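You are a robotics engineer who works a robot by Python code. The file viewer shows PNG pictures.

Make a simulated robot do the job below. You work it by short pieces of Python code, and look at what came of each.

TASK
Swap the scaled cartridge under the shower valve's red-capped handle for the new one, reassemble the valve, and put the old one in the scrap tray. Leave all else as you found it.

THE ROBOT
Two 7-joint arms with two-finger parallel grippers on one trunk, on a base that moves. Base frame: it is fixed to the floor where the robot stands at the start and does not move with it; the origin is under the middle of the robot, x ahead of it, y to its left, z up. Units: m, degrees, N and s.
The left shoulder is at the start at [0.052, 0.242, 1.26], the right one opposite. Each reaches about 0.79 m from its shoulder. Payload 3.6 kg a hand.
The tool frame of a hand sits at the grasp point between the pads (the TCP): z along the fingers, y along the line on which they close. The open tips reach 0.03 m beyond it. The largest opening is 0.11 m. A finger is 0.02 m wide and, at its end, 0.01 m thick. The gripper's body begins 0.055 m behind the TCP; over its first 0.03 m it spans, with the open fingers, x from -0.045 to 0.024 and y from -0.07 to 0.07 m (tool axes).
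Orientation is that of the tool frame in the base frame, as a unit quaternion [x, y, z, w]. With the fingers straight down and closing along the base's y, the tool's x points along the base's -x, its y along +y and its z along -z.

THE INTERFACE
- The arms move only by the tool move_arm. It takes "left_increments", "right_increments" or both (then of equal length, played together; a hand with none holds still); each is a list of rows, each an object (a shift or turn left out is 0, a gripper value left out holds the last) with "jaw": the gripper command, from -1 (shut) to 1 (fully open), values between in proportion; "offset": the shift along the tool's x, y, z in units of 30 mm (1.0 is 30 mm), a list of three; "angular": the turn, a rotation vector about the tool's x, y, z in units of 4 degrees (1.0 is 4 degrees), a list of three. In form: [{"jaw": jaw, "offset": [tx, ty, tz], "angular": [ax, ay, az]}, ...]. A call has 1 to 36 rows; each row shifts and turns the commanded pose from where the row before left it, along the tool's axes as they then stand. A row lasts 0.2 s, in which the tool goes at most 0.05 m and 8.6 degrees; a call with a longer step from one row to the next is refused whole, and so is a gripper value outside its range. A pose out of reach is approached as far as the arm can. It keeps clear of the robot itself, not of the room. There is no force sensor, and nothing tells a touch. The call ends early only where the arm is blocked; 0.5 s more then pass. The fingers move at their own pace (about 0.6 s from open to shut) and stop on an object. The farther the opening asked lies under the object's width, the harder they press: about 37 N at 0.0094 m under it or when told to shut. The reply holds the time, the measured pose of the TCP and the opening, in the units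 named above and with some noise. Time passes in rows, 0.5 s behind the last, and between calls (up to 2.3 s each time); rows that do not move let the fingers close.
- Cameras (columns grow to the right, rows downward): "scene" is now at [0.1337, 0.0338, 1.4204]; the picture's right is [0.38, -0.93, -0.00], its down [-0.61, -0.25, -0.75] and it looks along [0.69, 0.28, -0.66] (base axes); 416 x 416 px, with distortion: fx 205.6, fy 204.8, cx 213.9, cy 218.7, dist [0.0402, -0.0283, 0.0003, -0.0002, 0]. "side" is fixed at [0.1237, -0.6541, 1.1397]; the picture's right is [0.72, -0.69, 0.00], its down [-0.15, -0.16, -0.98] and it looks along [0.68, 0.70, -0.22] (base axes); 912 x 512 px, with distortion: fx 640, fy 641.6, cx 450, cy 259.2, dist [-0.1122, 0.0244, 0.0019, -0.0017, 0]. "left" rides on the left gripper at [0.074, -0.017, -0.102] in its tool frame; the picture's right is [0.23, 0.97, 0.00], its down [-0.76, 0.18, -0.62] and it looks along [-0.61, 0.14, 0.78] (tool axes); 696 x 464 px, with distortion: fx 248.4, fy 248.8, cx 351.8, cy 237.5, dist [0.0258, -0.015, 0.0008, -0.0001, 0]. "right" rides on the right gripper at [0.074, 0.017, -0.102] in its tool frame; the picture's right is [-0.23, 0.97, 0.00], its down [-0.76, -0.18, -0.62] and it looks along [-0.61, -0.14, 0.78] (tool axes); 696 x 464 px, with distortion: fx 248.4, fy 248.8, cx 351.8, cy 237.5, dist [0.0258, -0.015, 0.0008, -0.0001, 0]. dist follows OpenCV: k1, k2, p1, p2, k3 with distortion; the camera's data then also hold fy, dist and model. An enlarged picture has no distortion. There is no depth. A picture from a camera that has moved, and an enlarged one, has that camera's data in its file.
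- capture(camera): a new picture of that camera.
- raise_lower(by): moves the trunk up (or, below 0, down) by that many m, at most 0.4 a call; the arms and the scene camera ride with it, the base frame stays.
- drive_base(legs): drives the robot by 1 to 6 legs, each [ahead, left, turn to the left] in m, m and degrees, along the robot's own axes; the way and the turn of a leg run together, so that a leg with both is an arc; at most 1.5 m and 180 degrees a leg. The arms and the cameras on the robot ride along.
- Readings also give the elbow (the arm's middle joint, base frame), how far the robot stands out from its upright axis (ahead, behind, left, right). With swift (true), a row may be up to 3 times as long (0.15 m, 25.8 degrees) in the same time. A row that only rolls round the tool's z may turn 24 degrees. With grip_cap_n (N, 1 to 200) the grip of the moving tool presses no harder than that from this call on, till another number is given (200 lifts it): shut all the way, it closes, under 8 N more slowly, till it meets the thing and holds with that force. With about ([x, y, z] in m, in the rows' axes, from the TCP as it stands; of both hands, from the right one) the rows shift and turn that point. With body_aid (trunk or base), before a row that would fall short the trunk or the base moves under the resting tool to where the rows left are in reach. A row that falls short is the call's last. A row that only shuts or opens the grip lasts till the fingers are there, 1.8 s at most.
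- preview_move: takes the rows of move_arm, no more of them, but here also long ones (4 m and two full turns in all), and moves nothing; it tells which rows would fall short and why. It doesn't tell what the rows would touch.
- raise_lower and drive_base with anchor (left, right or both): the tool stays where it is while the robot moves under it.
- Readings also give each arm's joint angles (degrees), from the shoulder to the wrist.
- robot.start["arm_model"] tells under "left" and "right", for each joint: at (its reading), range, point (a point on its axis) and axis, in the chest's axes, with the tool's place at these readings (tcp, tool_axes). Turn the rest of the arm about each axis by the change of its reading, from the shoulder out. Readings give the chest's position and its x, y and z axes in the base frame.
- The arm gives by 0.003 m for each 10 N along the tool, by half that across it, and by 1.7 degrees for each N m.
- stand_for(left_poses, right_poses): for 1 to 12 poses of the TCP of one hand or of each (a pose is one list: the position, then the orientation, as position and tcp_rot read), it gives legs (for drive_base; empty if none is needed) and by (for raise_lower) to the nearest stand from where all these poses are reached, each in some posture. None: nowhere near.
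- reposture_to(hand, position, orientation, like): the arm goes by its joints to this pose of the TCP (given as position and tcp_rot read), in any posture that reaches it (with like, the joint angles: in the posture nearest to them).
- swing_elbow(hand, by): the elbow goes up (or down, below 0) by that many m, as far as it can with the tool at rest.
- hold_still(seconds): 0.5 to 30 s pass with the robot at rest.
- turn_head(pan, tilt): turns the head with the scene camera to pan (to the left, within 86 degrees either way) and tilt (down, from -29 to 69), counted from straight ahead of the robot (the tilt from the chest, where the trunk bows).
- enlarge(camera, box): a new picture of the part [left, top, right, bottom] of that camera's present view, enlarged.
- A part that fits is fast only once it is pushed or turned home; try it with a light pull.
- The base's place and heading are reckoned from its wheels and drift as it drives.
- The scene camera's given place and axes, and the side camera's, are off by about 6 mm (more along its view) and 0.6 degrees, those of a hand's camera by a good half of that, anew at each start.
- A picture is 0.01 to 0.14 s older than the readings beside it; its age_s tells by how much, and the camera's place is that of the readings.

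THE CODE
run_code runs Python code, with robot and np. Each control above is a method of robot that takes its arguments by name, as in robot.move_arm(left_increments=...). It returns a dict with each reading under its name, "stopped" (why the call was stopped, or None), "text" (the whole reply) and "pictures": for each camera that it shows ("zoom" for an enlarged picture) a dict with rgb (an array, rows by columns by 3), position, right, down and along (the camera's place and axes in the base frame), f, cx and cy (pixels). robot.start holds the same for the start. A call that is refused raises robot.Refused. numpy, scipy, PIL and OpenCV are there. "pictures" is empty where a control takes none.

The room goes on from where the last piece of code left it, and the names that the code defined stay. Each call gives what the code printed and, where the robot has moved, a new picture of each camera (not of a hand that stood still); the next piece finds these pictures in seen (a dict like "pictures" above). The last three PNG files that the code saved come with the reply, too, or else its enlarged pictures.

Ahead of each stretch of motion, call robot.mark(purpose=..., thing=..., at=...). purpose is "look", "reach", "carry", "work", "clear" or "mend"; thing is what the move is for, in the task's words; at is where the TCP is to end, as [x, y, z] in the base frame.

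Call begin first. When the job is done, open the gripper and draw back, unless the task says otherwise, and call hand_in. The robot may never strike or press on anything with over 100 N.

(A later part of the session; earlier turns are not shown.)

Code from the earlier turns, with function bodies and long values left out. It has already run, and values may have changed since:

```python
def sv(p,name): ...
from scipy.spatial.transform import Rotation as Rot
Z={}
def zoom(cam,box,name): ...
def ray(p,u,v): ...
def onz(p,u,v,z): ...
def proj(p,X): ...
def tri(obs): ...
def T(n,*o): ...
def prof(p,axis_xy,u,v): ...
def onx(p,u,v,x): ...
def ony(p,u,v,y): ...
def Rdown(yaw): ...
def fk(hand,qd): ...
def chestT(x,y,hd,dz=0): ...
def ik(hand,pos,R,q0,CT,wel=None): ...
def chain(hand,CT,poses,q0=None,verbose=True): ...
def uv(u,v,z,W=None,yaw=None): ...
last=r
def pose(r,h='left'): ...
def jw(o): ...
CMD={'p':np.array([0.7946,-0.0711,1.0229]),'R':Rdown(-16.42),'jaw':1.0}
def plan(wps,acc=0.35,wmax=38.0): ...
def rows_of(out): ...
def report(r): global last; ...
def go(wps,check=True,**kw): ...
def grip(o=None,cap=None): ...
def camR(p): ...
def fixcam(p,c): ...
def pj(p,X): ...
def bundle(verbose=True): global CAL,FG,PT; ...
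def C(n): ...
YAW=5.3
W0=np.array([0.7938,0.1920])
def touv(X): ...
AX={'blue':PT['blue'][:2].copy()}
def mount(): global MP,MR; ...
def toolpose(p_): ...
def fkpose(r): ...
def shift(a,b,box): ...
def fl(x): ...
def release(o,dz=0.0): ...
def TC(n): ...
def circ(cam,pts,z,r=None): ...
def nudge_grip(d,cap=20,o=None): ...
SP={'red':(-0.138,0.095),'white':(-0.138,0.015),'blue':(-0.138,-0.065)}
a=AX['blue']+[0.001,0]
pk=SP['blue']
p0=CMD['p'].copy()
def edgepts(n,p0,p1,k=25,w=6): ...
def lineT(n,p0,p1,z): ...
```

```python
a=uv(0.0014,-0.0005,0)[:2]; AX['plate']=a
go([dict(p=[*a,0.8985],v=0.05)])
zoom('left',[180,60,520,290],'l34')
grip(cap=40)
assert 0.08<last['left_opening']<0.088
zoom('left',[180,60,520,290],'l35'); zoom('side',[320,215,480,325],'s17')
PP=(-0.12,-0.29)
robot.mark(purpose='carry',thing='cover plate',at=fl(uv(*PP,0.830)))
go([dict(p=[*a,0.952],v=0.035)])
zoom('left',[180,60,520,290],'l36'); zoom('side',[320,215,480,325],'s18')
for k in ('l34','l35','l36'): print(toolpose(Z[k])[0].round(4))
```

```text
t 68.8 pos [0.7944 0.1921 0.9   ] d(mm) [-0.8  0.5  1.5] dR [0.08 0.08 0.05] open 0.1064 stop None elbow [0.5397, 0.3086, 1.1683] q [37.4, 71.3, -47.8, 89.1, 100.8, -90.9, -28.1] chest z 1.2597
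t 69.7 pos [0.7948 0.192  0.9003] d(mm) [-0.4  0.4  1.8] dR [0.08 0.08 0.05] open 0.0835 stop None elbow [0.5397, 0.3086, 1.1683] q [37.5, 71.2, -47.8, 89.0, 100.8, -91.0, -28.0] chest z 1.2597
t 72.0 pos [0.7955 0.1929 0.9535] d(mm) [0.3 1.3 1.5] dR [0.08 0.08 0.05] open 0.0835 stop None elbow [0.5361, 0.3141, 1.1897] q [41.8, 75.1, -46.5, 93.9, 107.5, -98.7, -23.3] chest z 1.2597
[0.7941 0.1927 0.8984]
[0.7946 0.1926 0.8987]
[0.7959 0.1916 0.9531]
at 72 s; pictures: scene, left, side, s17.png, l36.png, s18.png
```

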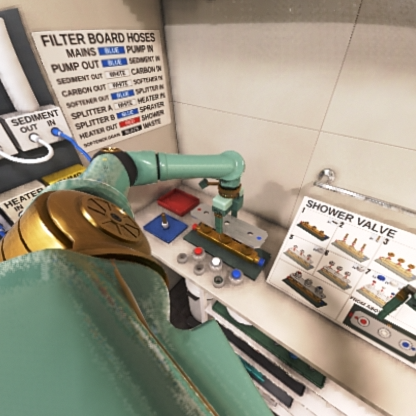

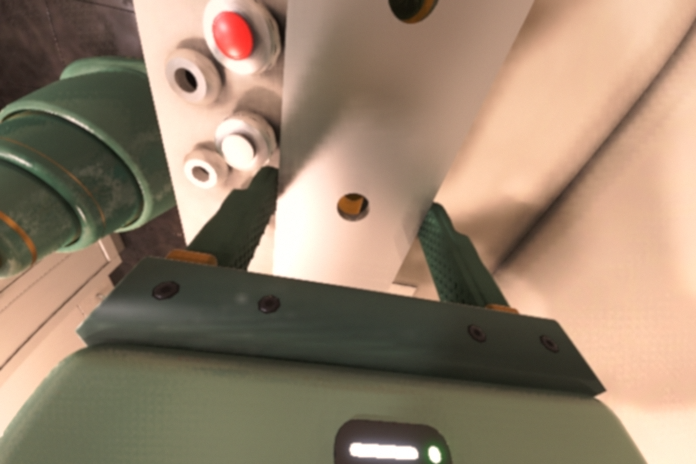

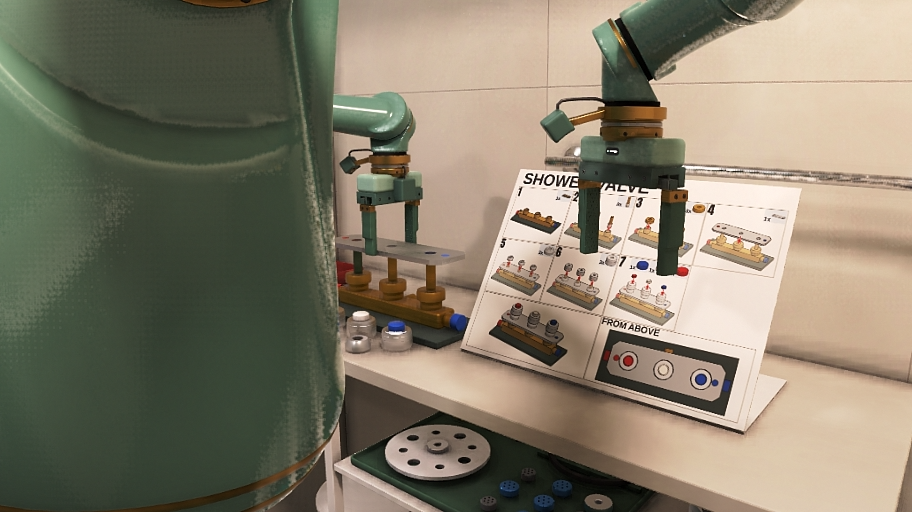

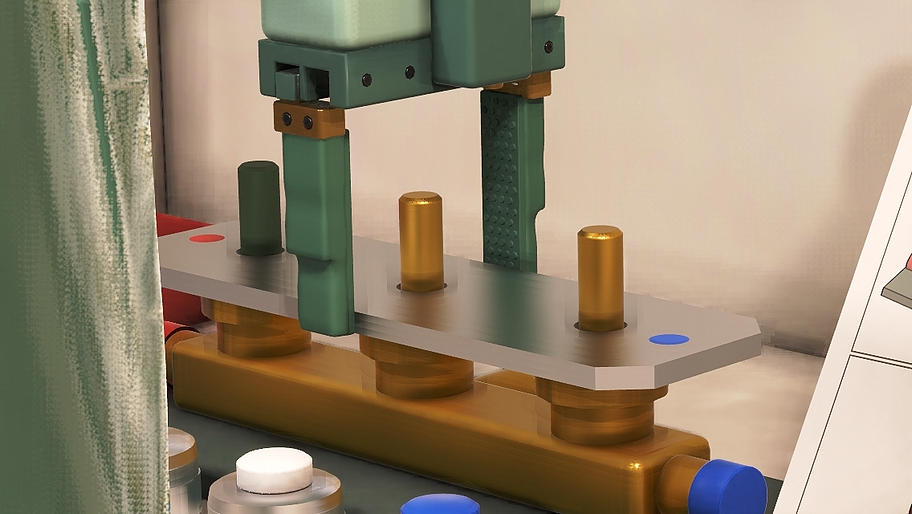

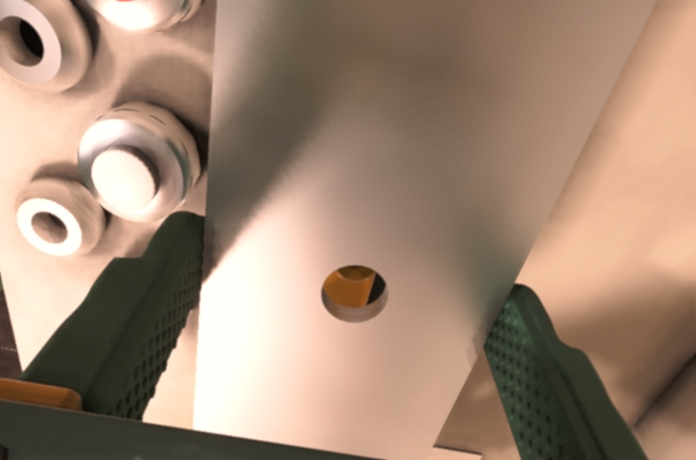

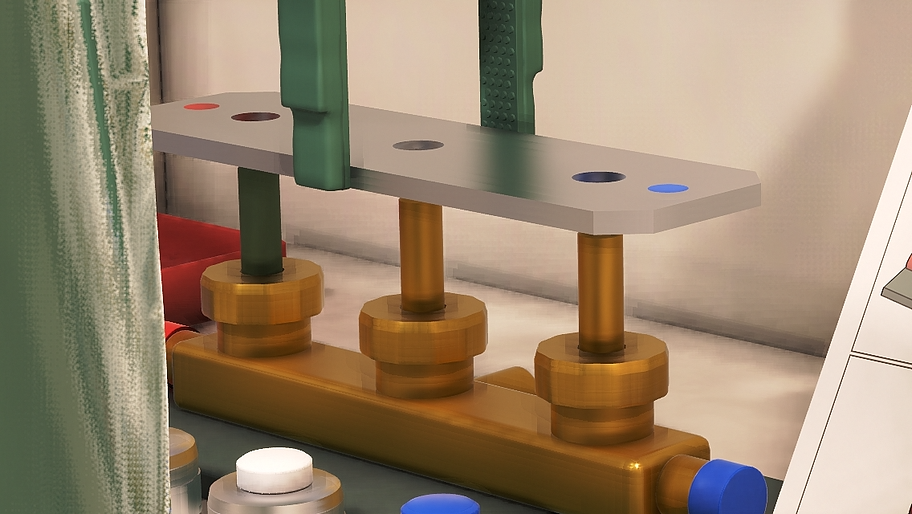

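```python
go([dict(p=uv(-0.08,-0.02,0.955),v=0.12,r=0.03),dict(p=uv(*PP,0.93),v=0.16,r=0.04),dict(p=uv(*PP,0.845),v=0.12),dict(p=uv(*PP,0.8300),v=0.03)])
zoom('left',[180,60,520,290],'l37'); zoom('side',[380,280,620,420],'s19')
print(toolpose(Z['l37'])[0].round(4))
```

```text
t 76.3 pos [ 0.7    -0.107   0.8317] d(mm) [-1.1  0.8  1.7] dR [ 0.    0.   -0.03] open 0.0835 stop None elbow [0.594, 0.1592, 1.0547] q [42.6, 36.3, -64.9, 100.7, 82.1, -105.7, 21.1] chest z 1.2597
[ 0.7007 -0.1075  0.8309]
at 76 s; pictures: scene, left, side, l37.png, s19.png
```

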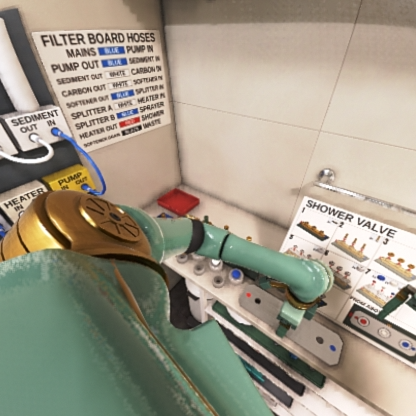

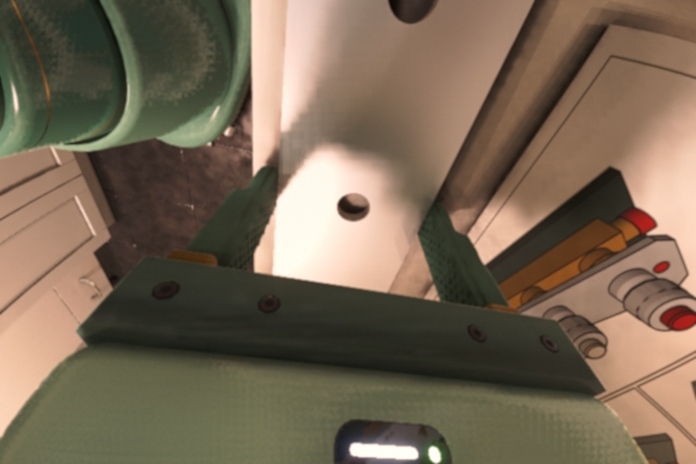

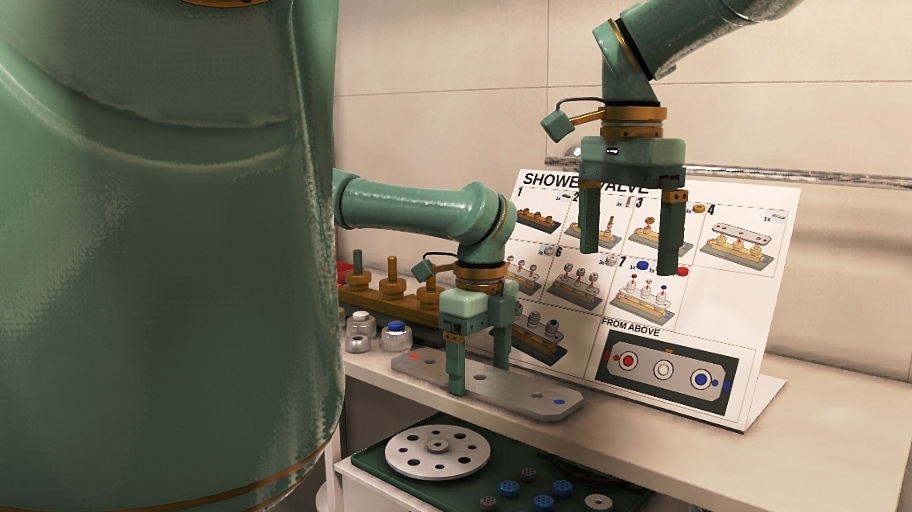

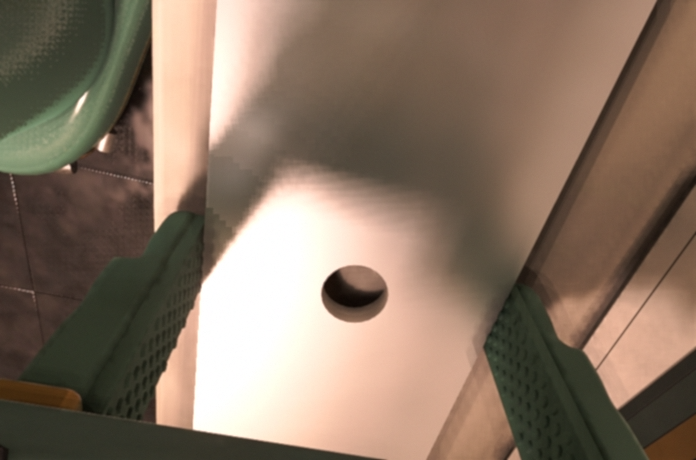

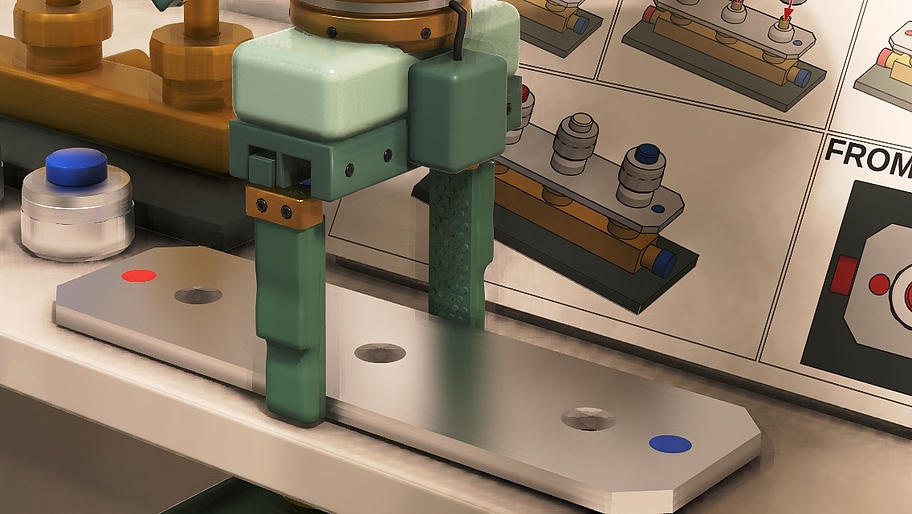

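```python
robot.mark(purpose='clear',thing='cover plate',at=fl(uv(*PP,0.88)))
release(0.100)
zoom('left',[180,60,520,290],'l38'); print(shift('l37','l38',(315,258,395,330)))
robot.mark(purpose='reach',thing='nut over the scaled cartridge',at=fl([*AX['red'],0.886]))
a=AX['red']+[0.001,-0.0005]
r=go([dict(p=uv(*PP,0.885),v=0.12,r=0.02),dict(p=uv(-0.11,-0.15,0.965),yaw=YAW-60,o=0.085,v=0.2,r=0.04),dict(p=[*a,0.965],yaw=YAW,o=0.064,v=0.2,r=0.015),dict(p=[*a,0.886],v=0.08)])
zoom('left',[240,130,460,290],'l39'); zoom('side',[320,225,440,305],'s20')
print(toolpose(Z['l39'])[0].round(4))
```

```text
t 77.0 pos [ 0.6996 -0.1073  0.832 ] d(mm) [-1.5  0.5  2. ] dR [ 0.    0.   -0.03] open 0.1005 stop None elbow [0.594, 0.1592, 1.0547] q [42.7, 36.3, -64.9, 100.7, 82.1, -105.7, 21.1] chest z 1.2597
(array([ 2.01, -3.7 ], dtype=float32), 0.964)
t 81.9 pos [0.7844 0.2808 0.887 ] d(mm) [-2.1 -0.3  1. ] dR [ 0.12 -0.11  0.2 ] open 0.0646 stop None elbow [0.5209, 0.3237, 1.1927] q [37.6, 78.4, -55.2, 79.6, 105.9, -78.6, 43.3] chest z 1.2597
[0.7847 0.2807 0.8878]
at 82 s; pictures: scene, left, side, l38.png, l39.png, s20.png
```

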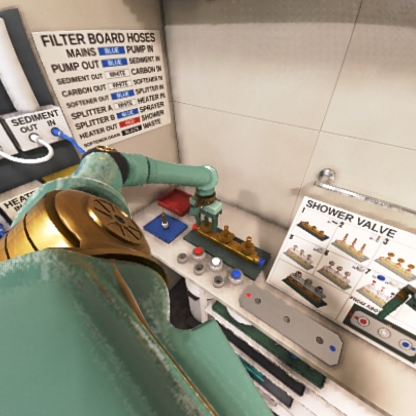

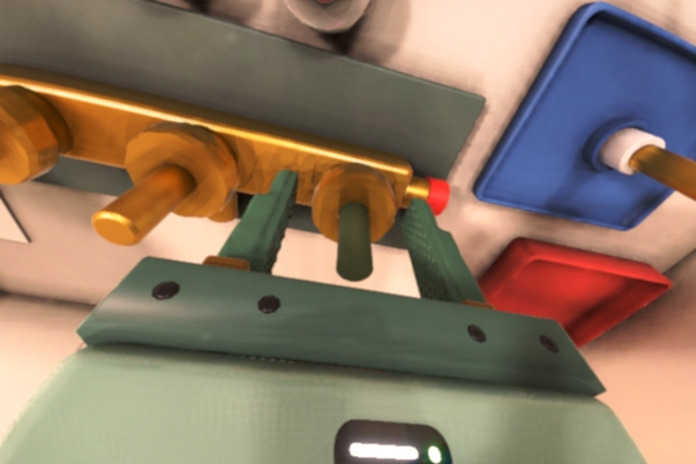

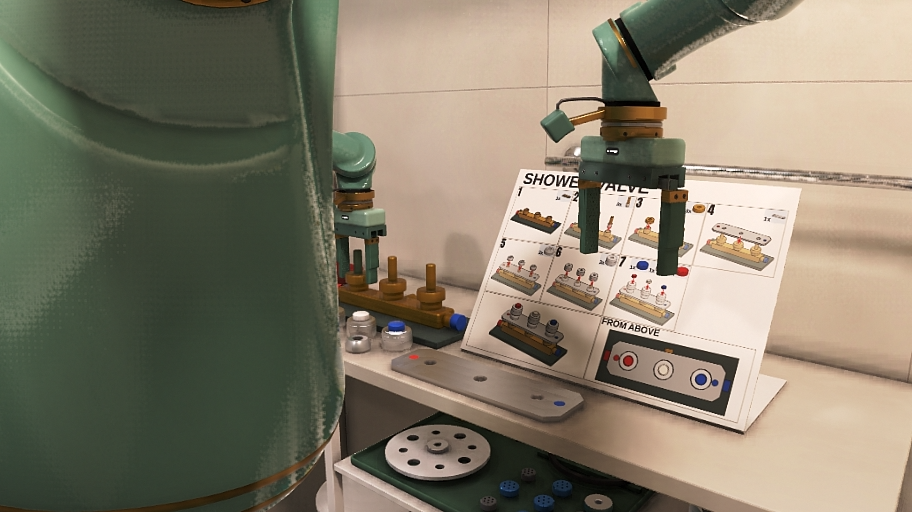

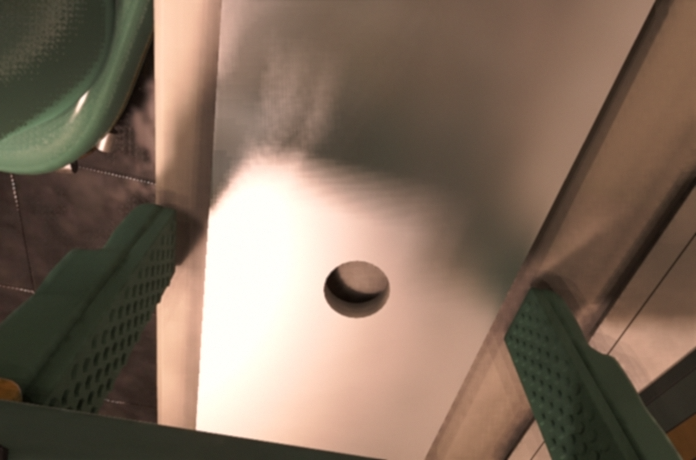

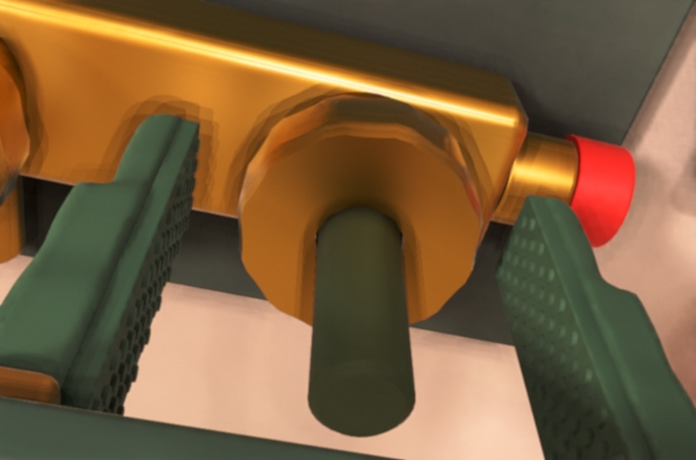

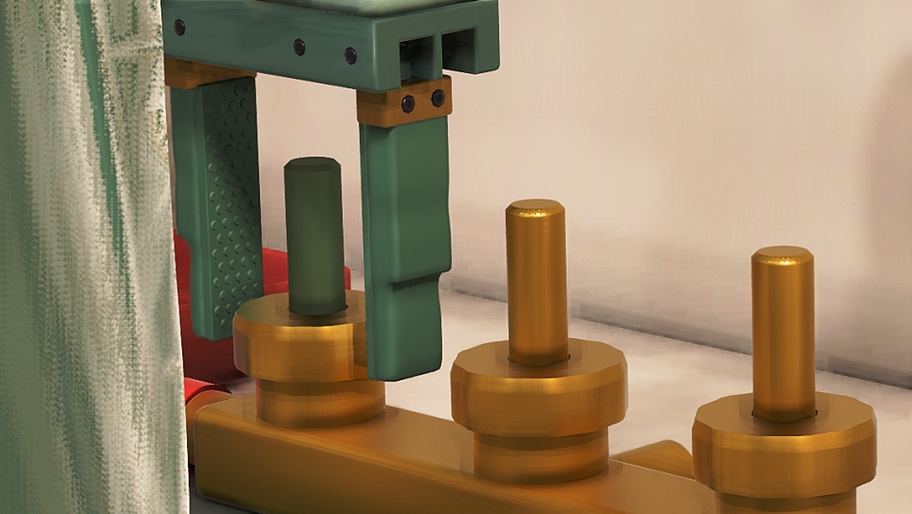

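```python
Z['lI']=seen['left']; zoom('left',[560,95,696,215],'l40')
print('stem',circ(TC('l39'),[(308,397),(322,424),(361,437),(400,424),(415,397)],0.8872-0.9095))
nudge_grip([0.001,0.0004,0])
assert 0.042<last['left_opening']<0.05
zoom('left',[240,130,460,290],'l41')
NP=(-0.095,0.137); p0=CMD['p'].copy(); AX['nut']=p0[:2].copy()
robot.mark(purpose='carry',thing='nut over the scaled cartridge',at=fl(uv(*NP,0.833)))
go([dict(p=[p0[0],p0[1],0.896],v=0.02)])
zoom('left',[240,130,460,290],'l42'); zoom('side',[320,225,440,305],'s21')
```

```text
stem [-3.3   1.22  8.19]
t 83.1 pos [0.7855 0.2822 0.8871] d(mm) [-2.   0.7  1.1] dR [0.11 0.01 0.2 ] open 0.0473 stop None elbow [0.5217, 0.3247, 1.1938] q [37.9, 78.0, -55.1, 78.9, 106.0, -79.2, 43.1] chest z 1.2597
t 84.2 pos [0.7882 0.2824 0.8979] d(mm) [0.7 0.9 1.9] dR [ 0.1   0.23 -0.03] open 0.047 stop None elbow [0.5216, 0.323, 1.2004] q [38.6, 79.1, -54.7, 80.1, 107.0, -80.8, 43.9] chest z 1.2608
at 84 s; pictures: scene, left, side, l41.png, l42.png, s21.png
```

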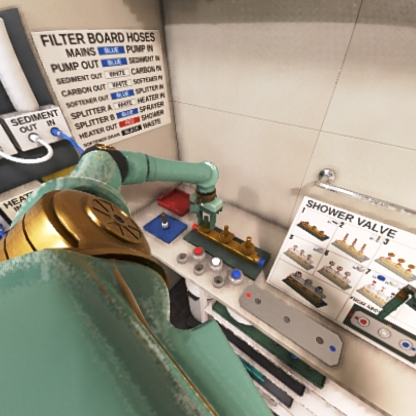

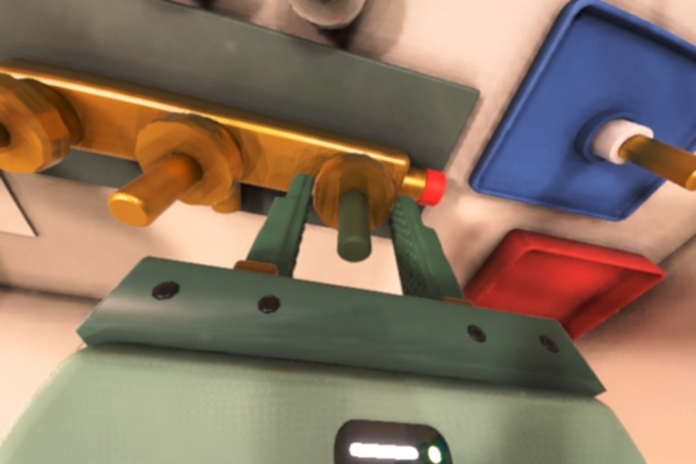

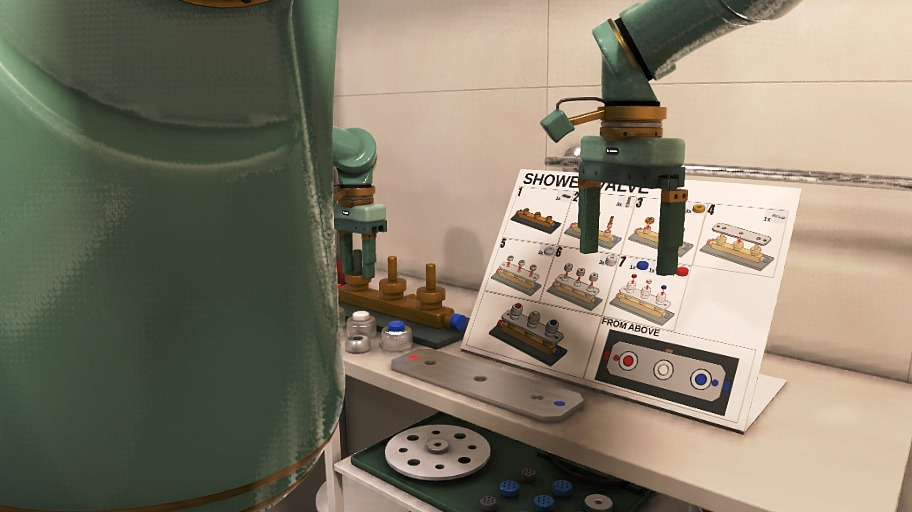

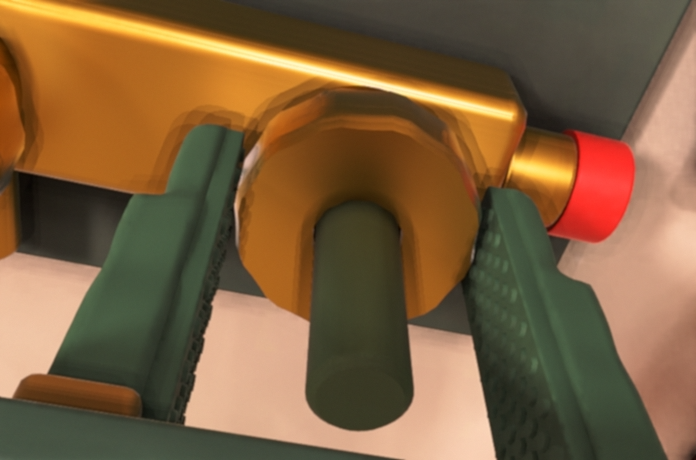

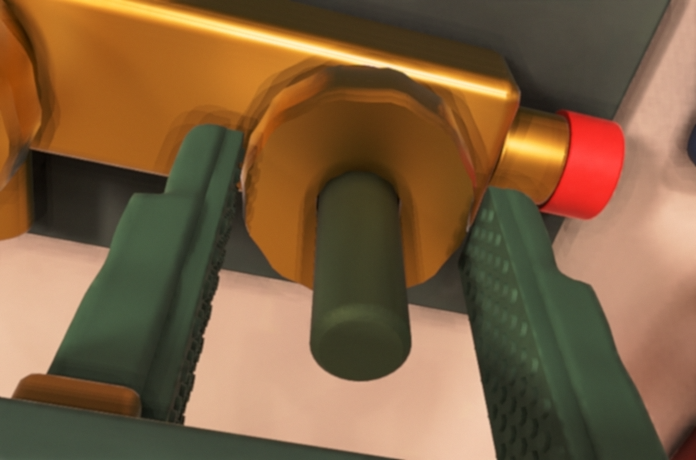

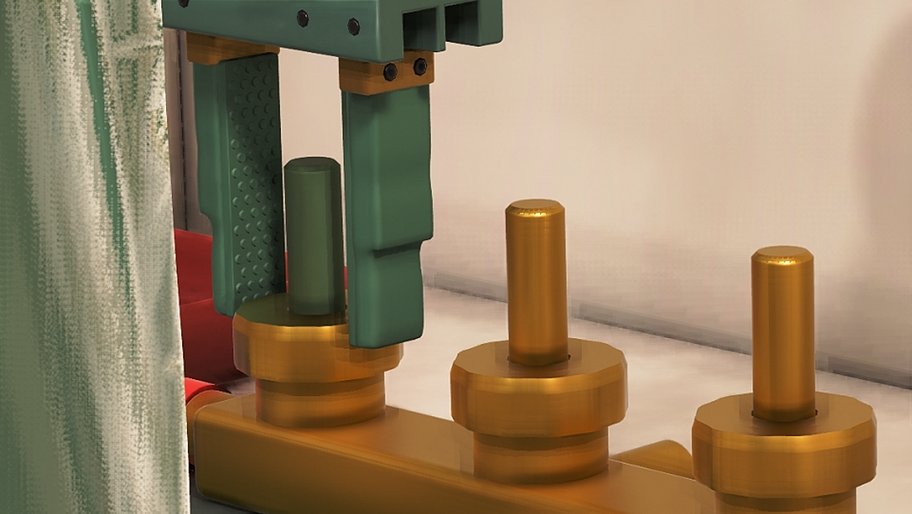

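```python
print(toolpose(Z['l41'])[0].round(4),toolpose(Z['l42'])[0].round(4))
print('stem41',circ(TC('l41'),[(305,392),(320,419),(359,431),(398,419),(413,392)],0.8872-0.9095))
print('stem42',circ(TC('l42'),[(310,345),(324,370),(360,381),(397,370),(411,345)],0.8975-0.9095))
print('nut42',circ(TC('l42'),[(249,228),(269,265),(311,289),(408,290),(435,276),(461,249)],0.8975-0.8675))
print(shift('s20','s21',(240,330,340,400)),shift('s20','s21',(280,150,345,220)))
zoom('side',[625,195,725,265],'s22'); zoom('left',[300,140,410,230],'l43')
```

```text
[0.7868 0.2818 0.8877] [0.7872 0.2814 0.899 ]
stem41 [-2.05  0.56  8.21]
stem42 [-1.16  0.61  8.23]
nut42 [-0.71  0.43 24.26]
(array([-0.67, -0.15], dtype=float32), 0.953) (array([222.04,  42.21], dtype=float32), 0.829)
at 84 s; pictures: s22.png, l43.png
```

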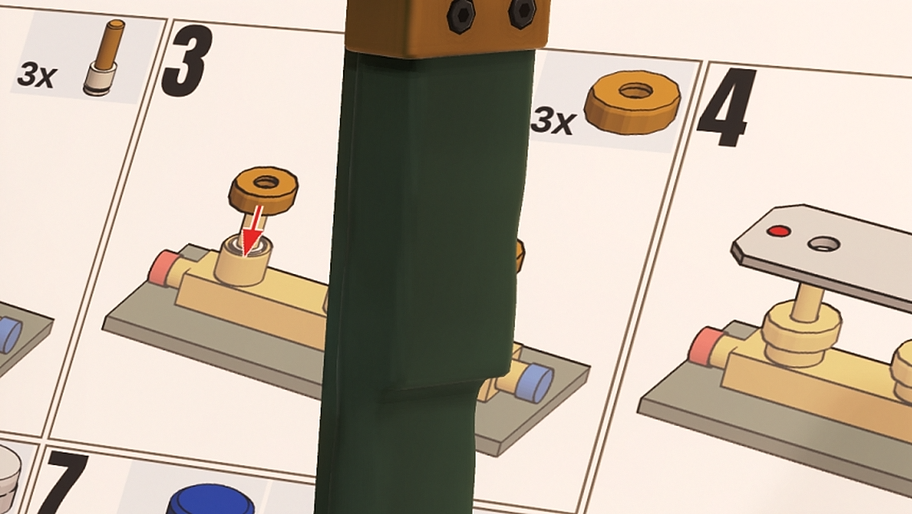

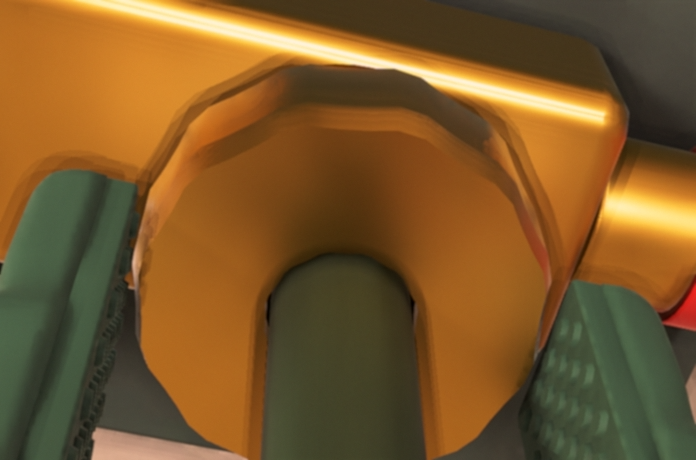

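```python
robot.mark(purpose='mend',thing='nut over the scaled cartridge',at=fl([*AX['nut'],0.885]))
release(0.055)
go([dict(p=[*AX['nut'],0.8845],v=0.04)])
grip(cap=40)
zoom('left',[240,130,460,290],'l44')
def turn(deg,dz=0.0,step=5.0):
    n=int(np.ceil(abs(deg)/step)); f=np.linspace(0,1,n+1)[1:]
    out=[(CMD['p']+[0,0,dz*s],Rot.from_euler('z',deg*s,degrees=True)*CMD['R'],CMD['jaw']) for s in f]
    rows=rows_of(out)
    for w in rows:
        w['angular']=[0.0,0.0,w['angular'][2]]
        if dz==0: w.pop('offset')
    t=robot.preview_move(left_increments=rows)['text']
    if 'every row is in reach' not in t: raise RuntimeError(t)
    r=robot.move_arm(left_increments=rows); CMD['p'],CMD['R'],_=out[-1]; report(r); print('yaw',round(yaw_now(),1))
    if r['stopped']: print(r['text']); raise RuntimeError('stopped')
def yaw_now():
    y=CMD['R'].apply([0,1,0]); return float(np.degrees(np.arctan2(-y[0],y[1])))
robot.mark(purpose='work',thing='nut over the scaled cartridge',at=fl(CMD['p']))
turn(20,step=4)
zoom('left',[240,130,460,290],'l45'); zoom('side',[320,225,440,305],'s23')
```

```text
t 84.8 pos [0.7879 0.2826 0.8981] d(mm) [0.4 1.1 2.1] dR [0.11 0.01 0.09] open 0.0554 stop None elbow [0.5245, 0.3222, 1.1974] q [38.5, 79.0, -54.6, 79.9, 106.9, -80.6, 43.7] chest z 1.2608
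t 85.5 pos [0.7867 0.2818 0.8861] d(mm) [-0.8  0.3  1.6] dR [ 0.11  0.12 -0.03] open 0.0554 stop None elbow [0.5241, 0.3211, 1.1892] q [37.8, 77.8, -54.9, 78.5, 106.0, -79.4, 42.8] chest z 1.2607
t 86.5 pos [0.7863 0.2819 0.8865] d(mm) [-1.2  0.4  2. ] dR [ 0.23  0.01 -0.03] open 0.0467 stop None elbow [0.5241, 0.3211, 1.1892] q [37.8, 77.8, -54.9, 78.6, 105.9, -79.2, 42.8] chest z 1.2607
t 87.9 pos [0.7863 0.2819 0.8865] d(mm) [-1.2  0.4  2. ] dR [0.11 0.03 0.24] open 0.0467 stop None elbow [0.5235, 0.3215, 1.1926] q [38.1, 77.9, -55.4, 78.8, 106.0, -79.1, 63.0] chest z 1.2607
yaw 25.3
at 88 s; pictures: scene, left, side, l44.png, l45.png, s23.png
```

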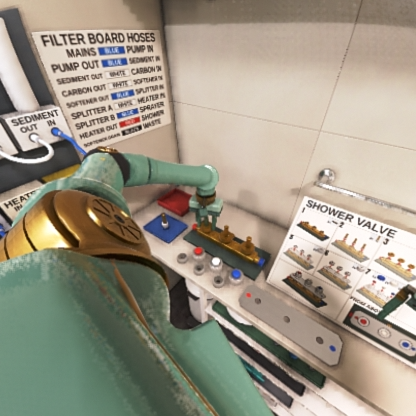

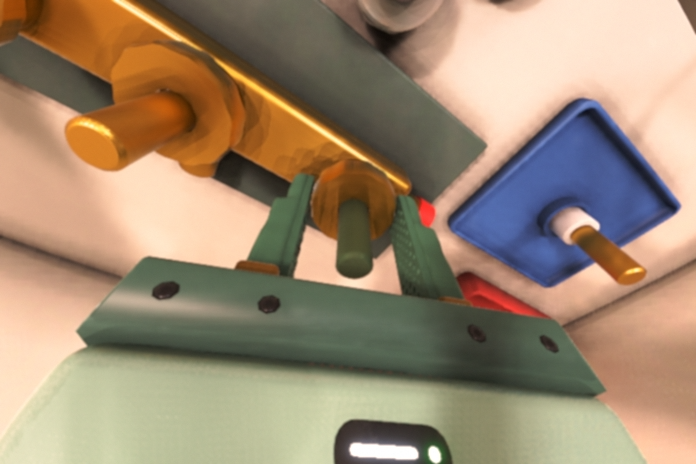

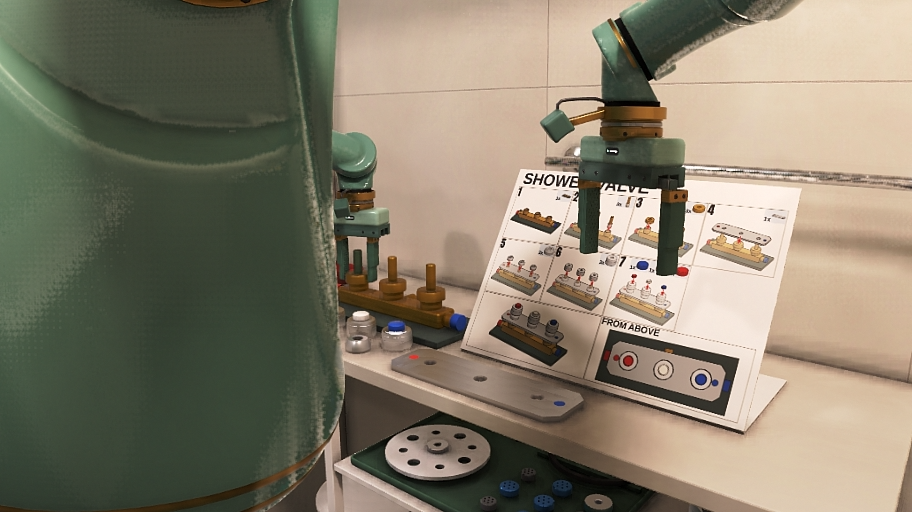

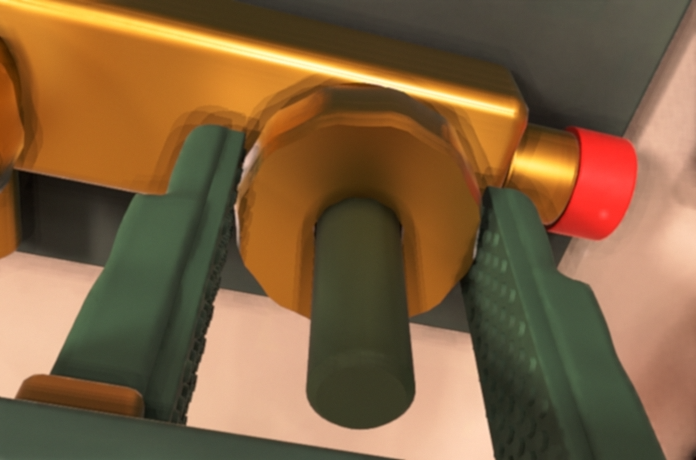

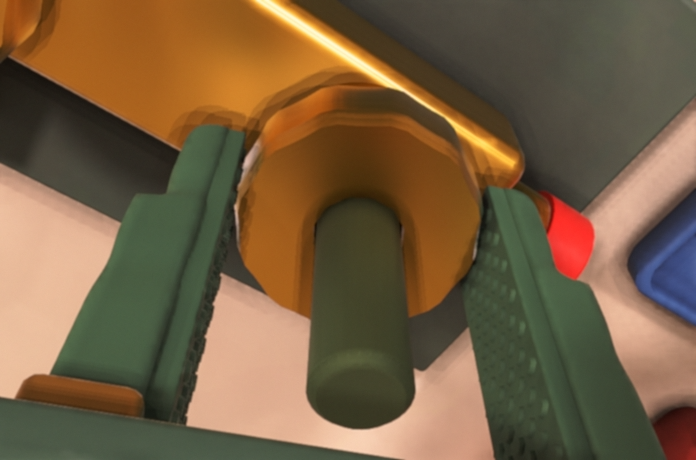

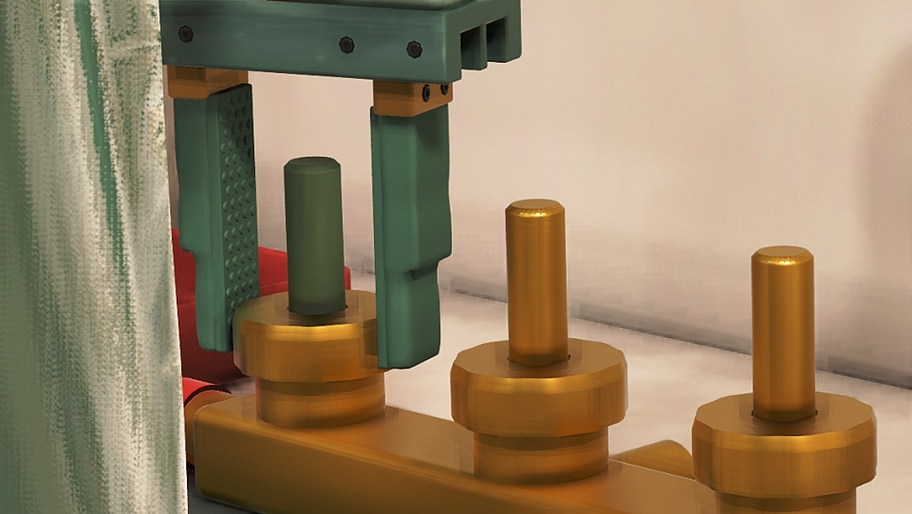

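```python
Z['lJ']=seen['left']; zoom('left',[520,180,670,300],'l46')
turn(40,dz=0.001,step=6)
zoom('left',[240,130,460,290],'l47'); zoom('side',[320,225,440,305],'s24')
print(shift('l45','l47',(310,340,415,435)),shift('s23','s24',(255,335,345,400)))
turn(30,dz=0.001,step=6)
zoom('left',[240,130,460,290],'l48'); zoom('side',[320,225,440,305],'s25')
```

```text
t 89.6 pos [0.7868 0.2829 0.8863] d(mm) [-0.7  1.4  0.8] dR [ 0.29  0.19 -0.05] open 0.0467 stop None elbow [0.5262, 0.322, 1.1935] q [38.9, 78.0, -56.3, 78.7, 106.2, -79.1, 102.7] chest z 1.2607
yaw 65.3
(array([-0.16, -0.14], dtype=float32), 0.959) (array([-0.33, -0.98], dtype=float32), 0.911)
t 90.9 pos [0.7869 0.2829 0.8864] d(mm) [-0.6  1.4 -0.1] dR [0.07 0.25 0.05] open 0.0467 stop None elbow [0.524, 0.3212, 1.1954] q [39.6, 78.0, -57.0, 78.5, 106.5, -79.1, 132.6] chest z 1.2607
yaw 95.3
at 91 s; pictures: scene, left, side, s24.png, l48.png, s25.png
```

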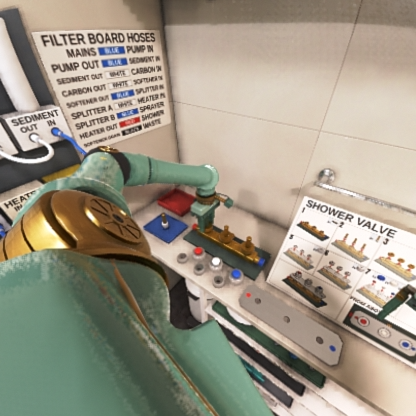

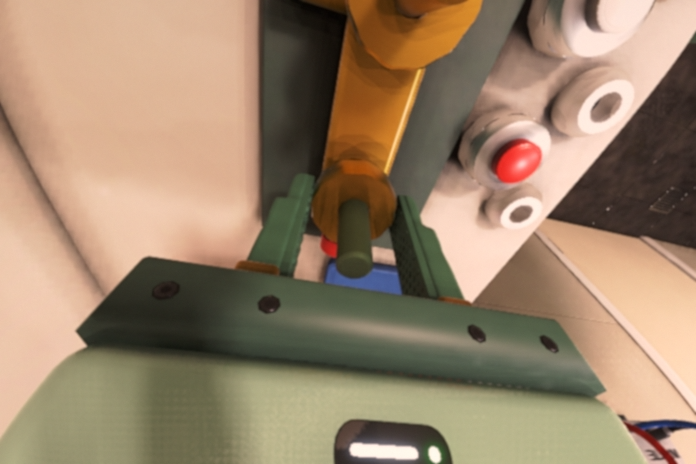

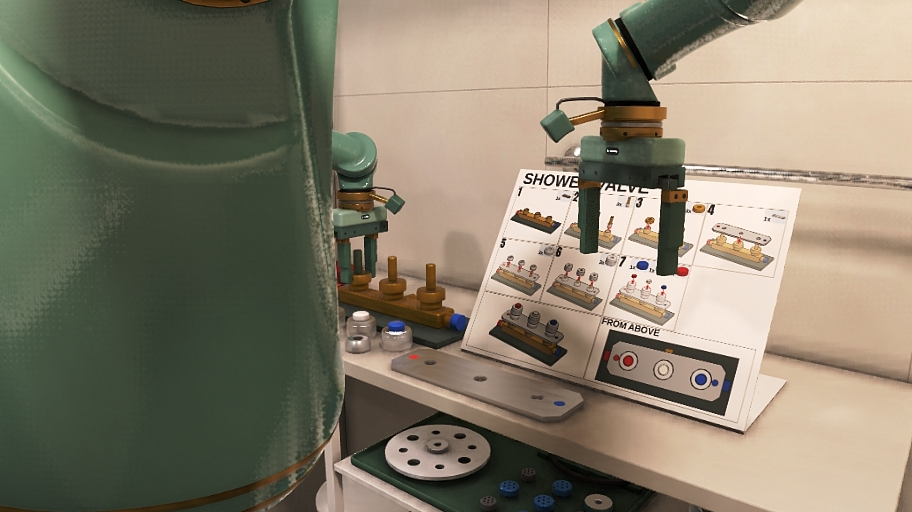

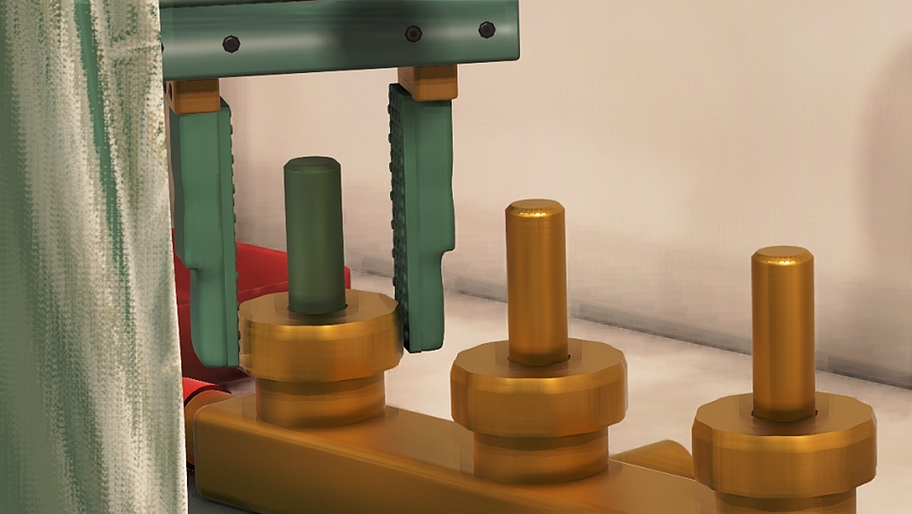

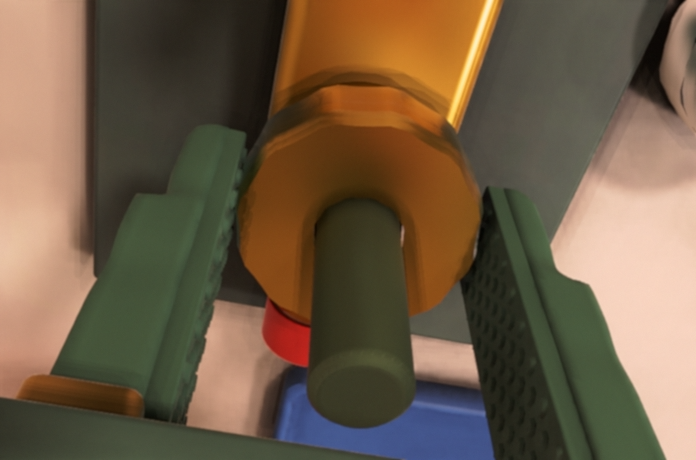

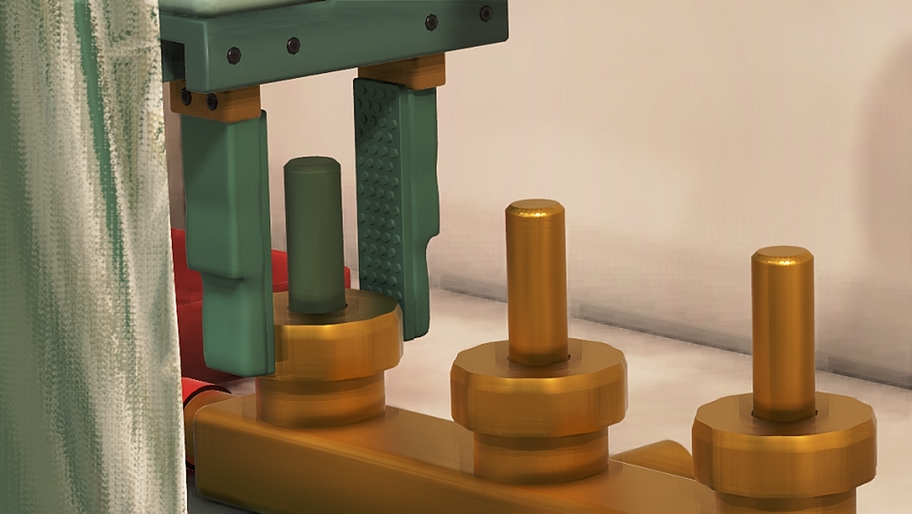

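```python
turn(30,dz=0.0005,step=8)
zoom('left',[240,130,460,290],'l49'); zoom('side',[320,225,440,305],'s26')
def vprof(n,x0,x1,y0,y1):
    I=np.asarray(Z[n]['rgb']).astype(float)[y0:y1,x0:x1].mean(1); g=np.linalg.norm(np.gradient(I,axis=0),axis=1); g=np.maximum(g-0.5*g.max(),0); return round(float(y0+np.arange(len(g))@g/g.sum()),2)
for n in ('s20','s21','s23','s24','s25','s26'): print(n,vprof(n,312,332,368,392),vprof(n,308,326,305,320),vprof(n,305,322,148,164))
for n in ('l44','l45','l47','l48','l49'): print(n,vprof(n,352,368,415,440))
print(last['text'])
```

```text
t 92.0 pos [0.7869 0.2829 0.8866] d(mm) [-0.6  1.4 -0.4] dR [ 0.    0.26 -0.07] open 0.0467 stop None elbow [0.524, 0.3212, 1.1954] q [40.2, 78.1, -57.8, 78.6, 106.7, -78.9, 162.7] chest z 1.2607
yaw 125.3
s20 381.89 314.23 156.22
s21 381.87 314.17 156.18
s23 381.33 314.0 156.01
s24 381.09 313.54 156.0
s25 380.04 313.0 155.98
s26 377.09 312.33 155.49
l44 428.75
l45 428.7
l47 428.57
l48 427.92
l49 427.49
time_s: 92.0
left_position: [0.7869, 0.2829, 0.8866]
left_tcp_rot: [0.888, -0.46, -0.002, 0.001]
left_opening: 0.0467
left_joint angles: [40.2, 78.1, -57.8, 78.6, 106.7, -78.9, 162.7]
left_elbow: [0.524, 0.3212, 1.1954]
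right_position: [0.7158, -0.3052, 1.024]
right_tcp_rot: [0.142, 0.99, -0.001, 0.0]
right_opening: 0.1099
right_joint angles: [97.8, 10.2, -101.9, 83.8, -114.5, 94.5, -135.4]
right_elbow: [0.5337, -0.5278, 1.266]
left joints allow a turn about the tool's z of: [330.0, -10.0]
trunk travel left (down, up): [-0.375, 0.388]
robot x, y, heading: [0.2581, -0.1645, -16.4]
stands out: [0.534, 0.325, 0.637, 0.334]
chest position: [0.2923, -0.1732, 1.2607]
chest axes: [[0.9552, -0.2818, -0.09], [0.2829, 0.9591, -0.0006], [0.0865, -0.0249, 0.9959]]
head pan, tilt: [58.0, 42.1]
at 92 s; pictures: scene, left, side, l49.png, s26.png
```

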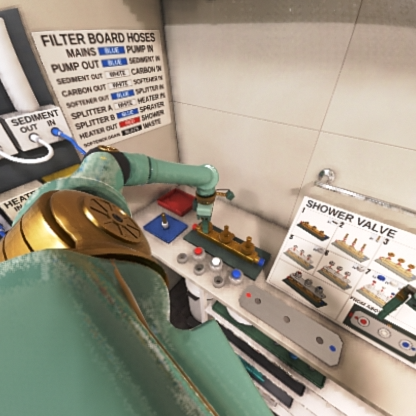

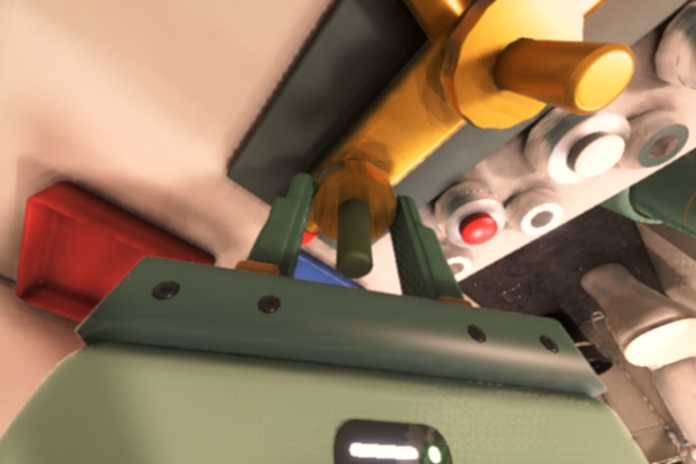

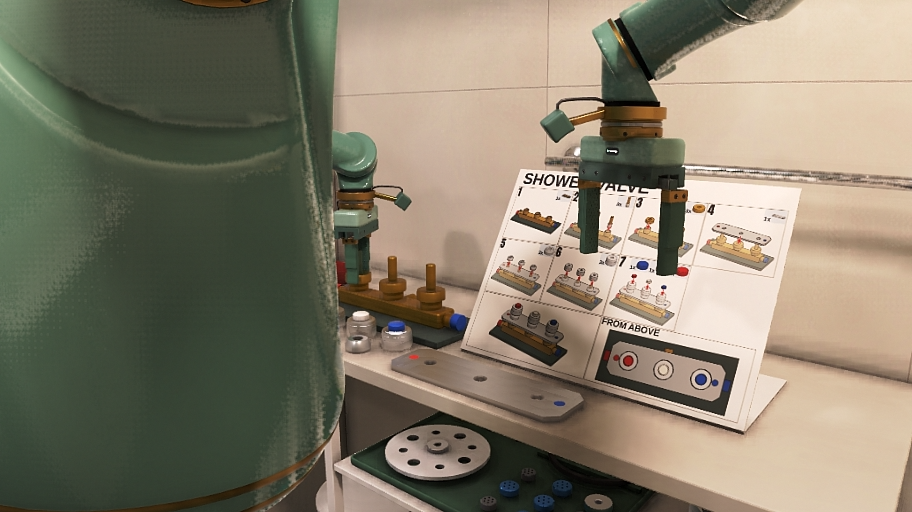

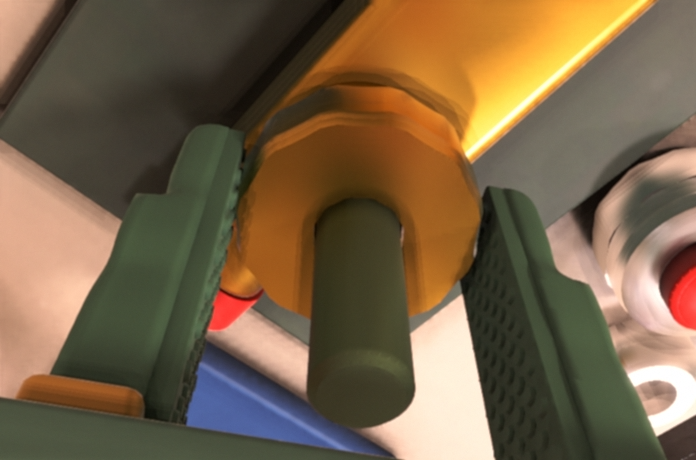

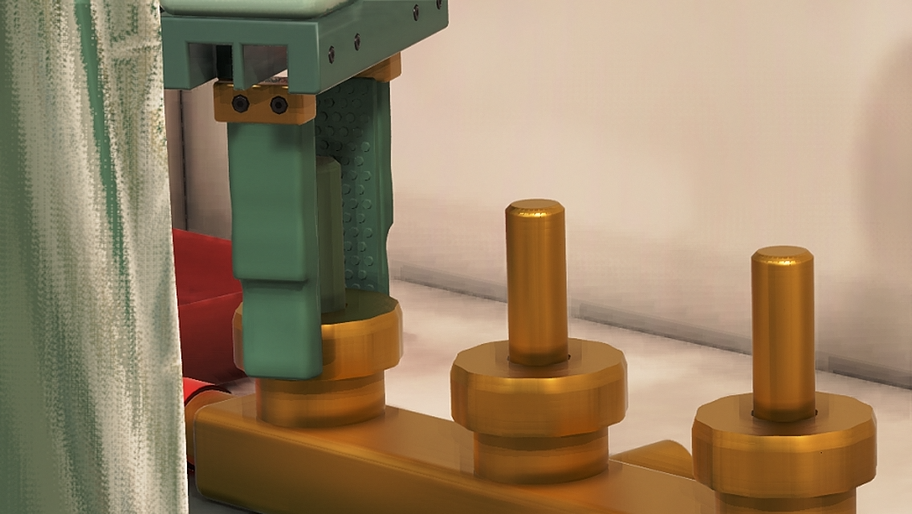

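```python
release(0.060,-0.002)
turn(-300,step=20)
zoom('left',[240,130,460,290],'l50')
grip(cap=40)
zoom('left',[240,130,460,290],'l51'); zoom('side',[320,225,440,305],'s27')
turn(90,dz=0.002,step=10)
zoom('left',[240,130,460,290],'l52'); zoom('side',[320,225,440,305],'s28')
for n in ('s27','s28'): print(n,vprof(n,325,345,362,392),vprof(n,308,326,298,320))
for n in ('l50','l51','l52'): print(n,vprof(n,352,368,400,445))
```

```text
t 92.6 pos [0.7861 0.2815 0.8867] d(mm) [-1.4 -0.   1.7] dR [-0.05  0.41  0.08] open 0.06 stop None elbow [0.5271, 0.3215, 1.1959] q [40.1, 77.9, -57.8, 78.4, 106.6, -78.8, 162.7] chest z 1.2607
t 96.1 pos [0.7866 0.2829 0.8858] d(mm) [-0.9  1.4  0.8] dR [ 0.1   0.23 -0.26] open 0.06 stop None elbow [0.5175, 0.3177, 1.1824] q [30.2, 76.0, -44.4, 78.3, 104.4, -82.6, -136.8] chest z 1.261
yaw -174.7
t 97.0 pos [0.787  0.2832 0.8853] d(mm) [-0.5  1.7  0.3] dR [-0.11 -0.01 -0.14] open 0.0468 stop None elbow [0.5175, 0.3177, 1.1824] q [30.0, 76.1, -44.3, 78.2, 104.5, -82.2, -136.9] chest z 1.261
t 99.2 pos [0.7859 0.2827 0.8862] d(mm) [-1.6  1.2 -0.8] dR [-0.08 -0.08 -0.11] open 0.0468 stop None elbow [0.5208, 0.322, 1.1857] q [31.8, 76.9, -47.2, 78.6, 104.9, -80.9, -47.1] chest z 1.261
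yaw -84.7
s27 380.97 312.68
s28 377.91 311.21
l50 433.51
l51 436.86
l52 440.78
at 99 s; pictures: scene, left, side, s27.png, l52.png, s28.png
```

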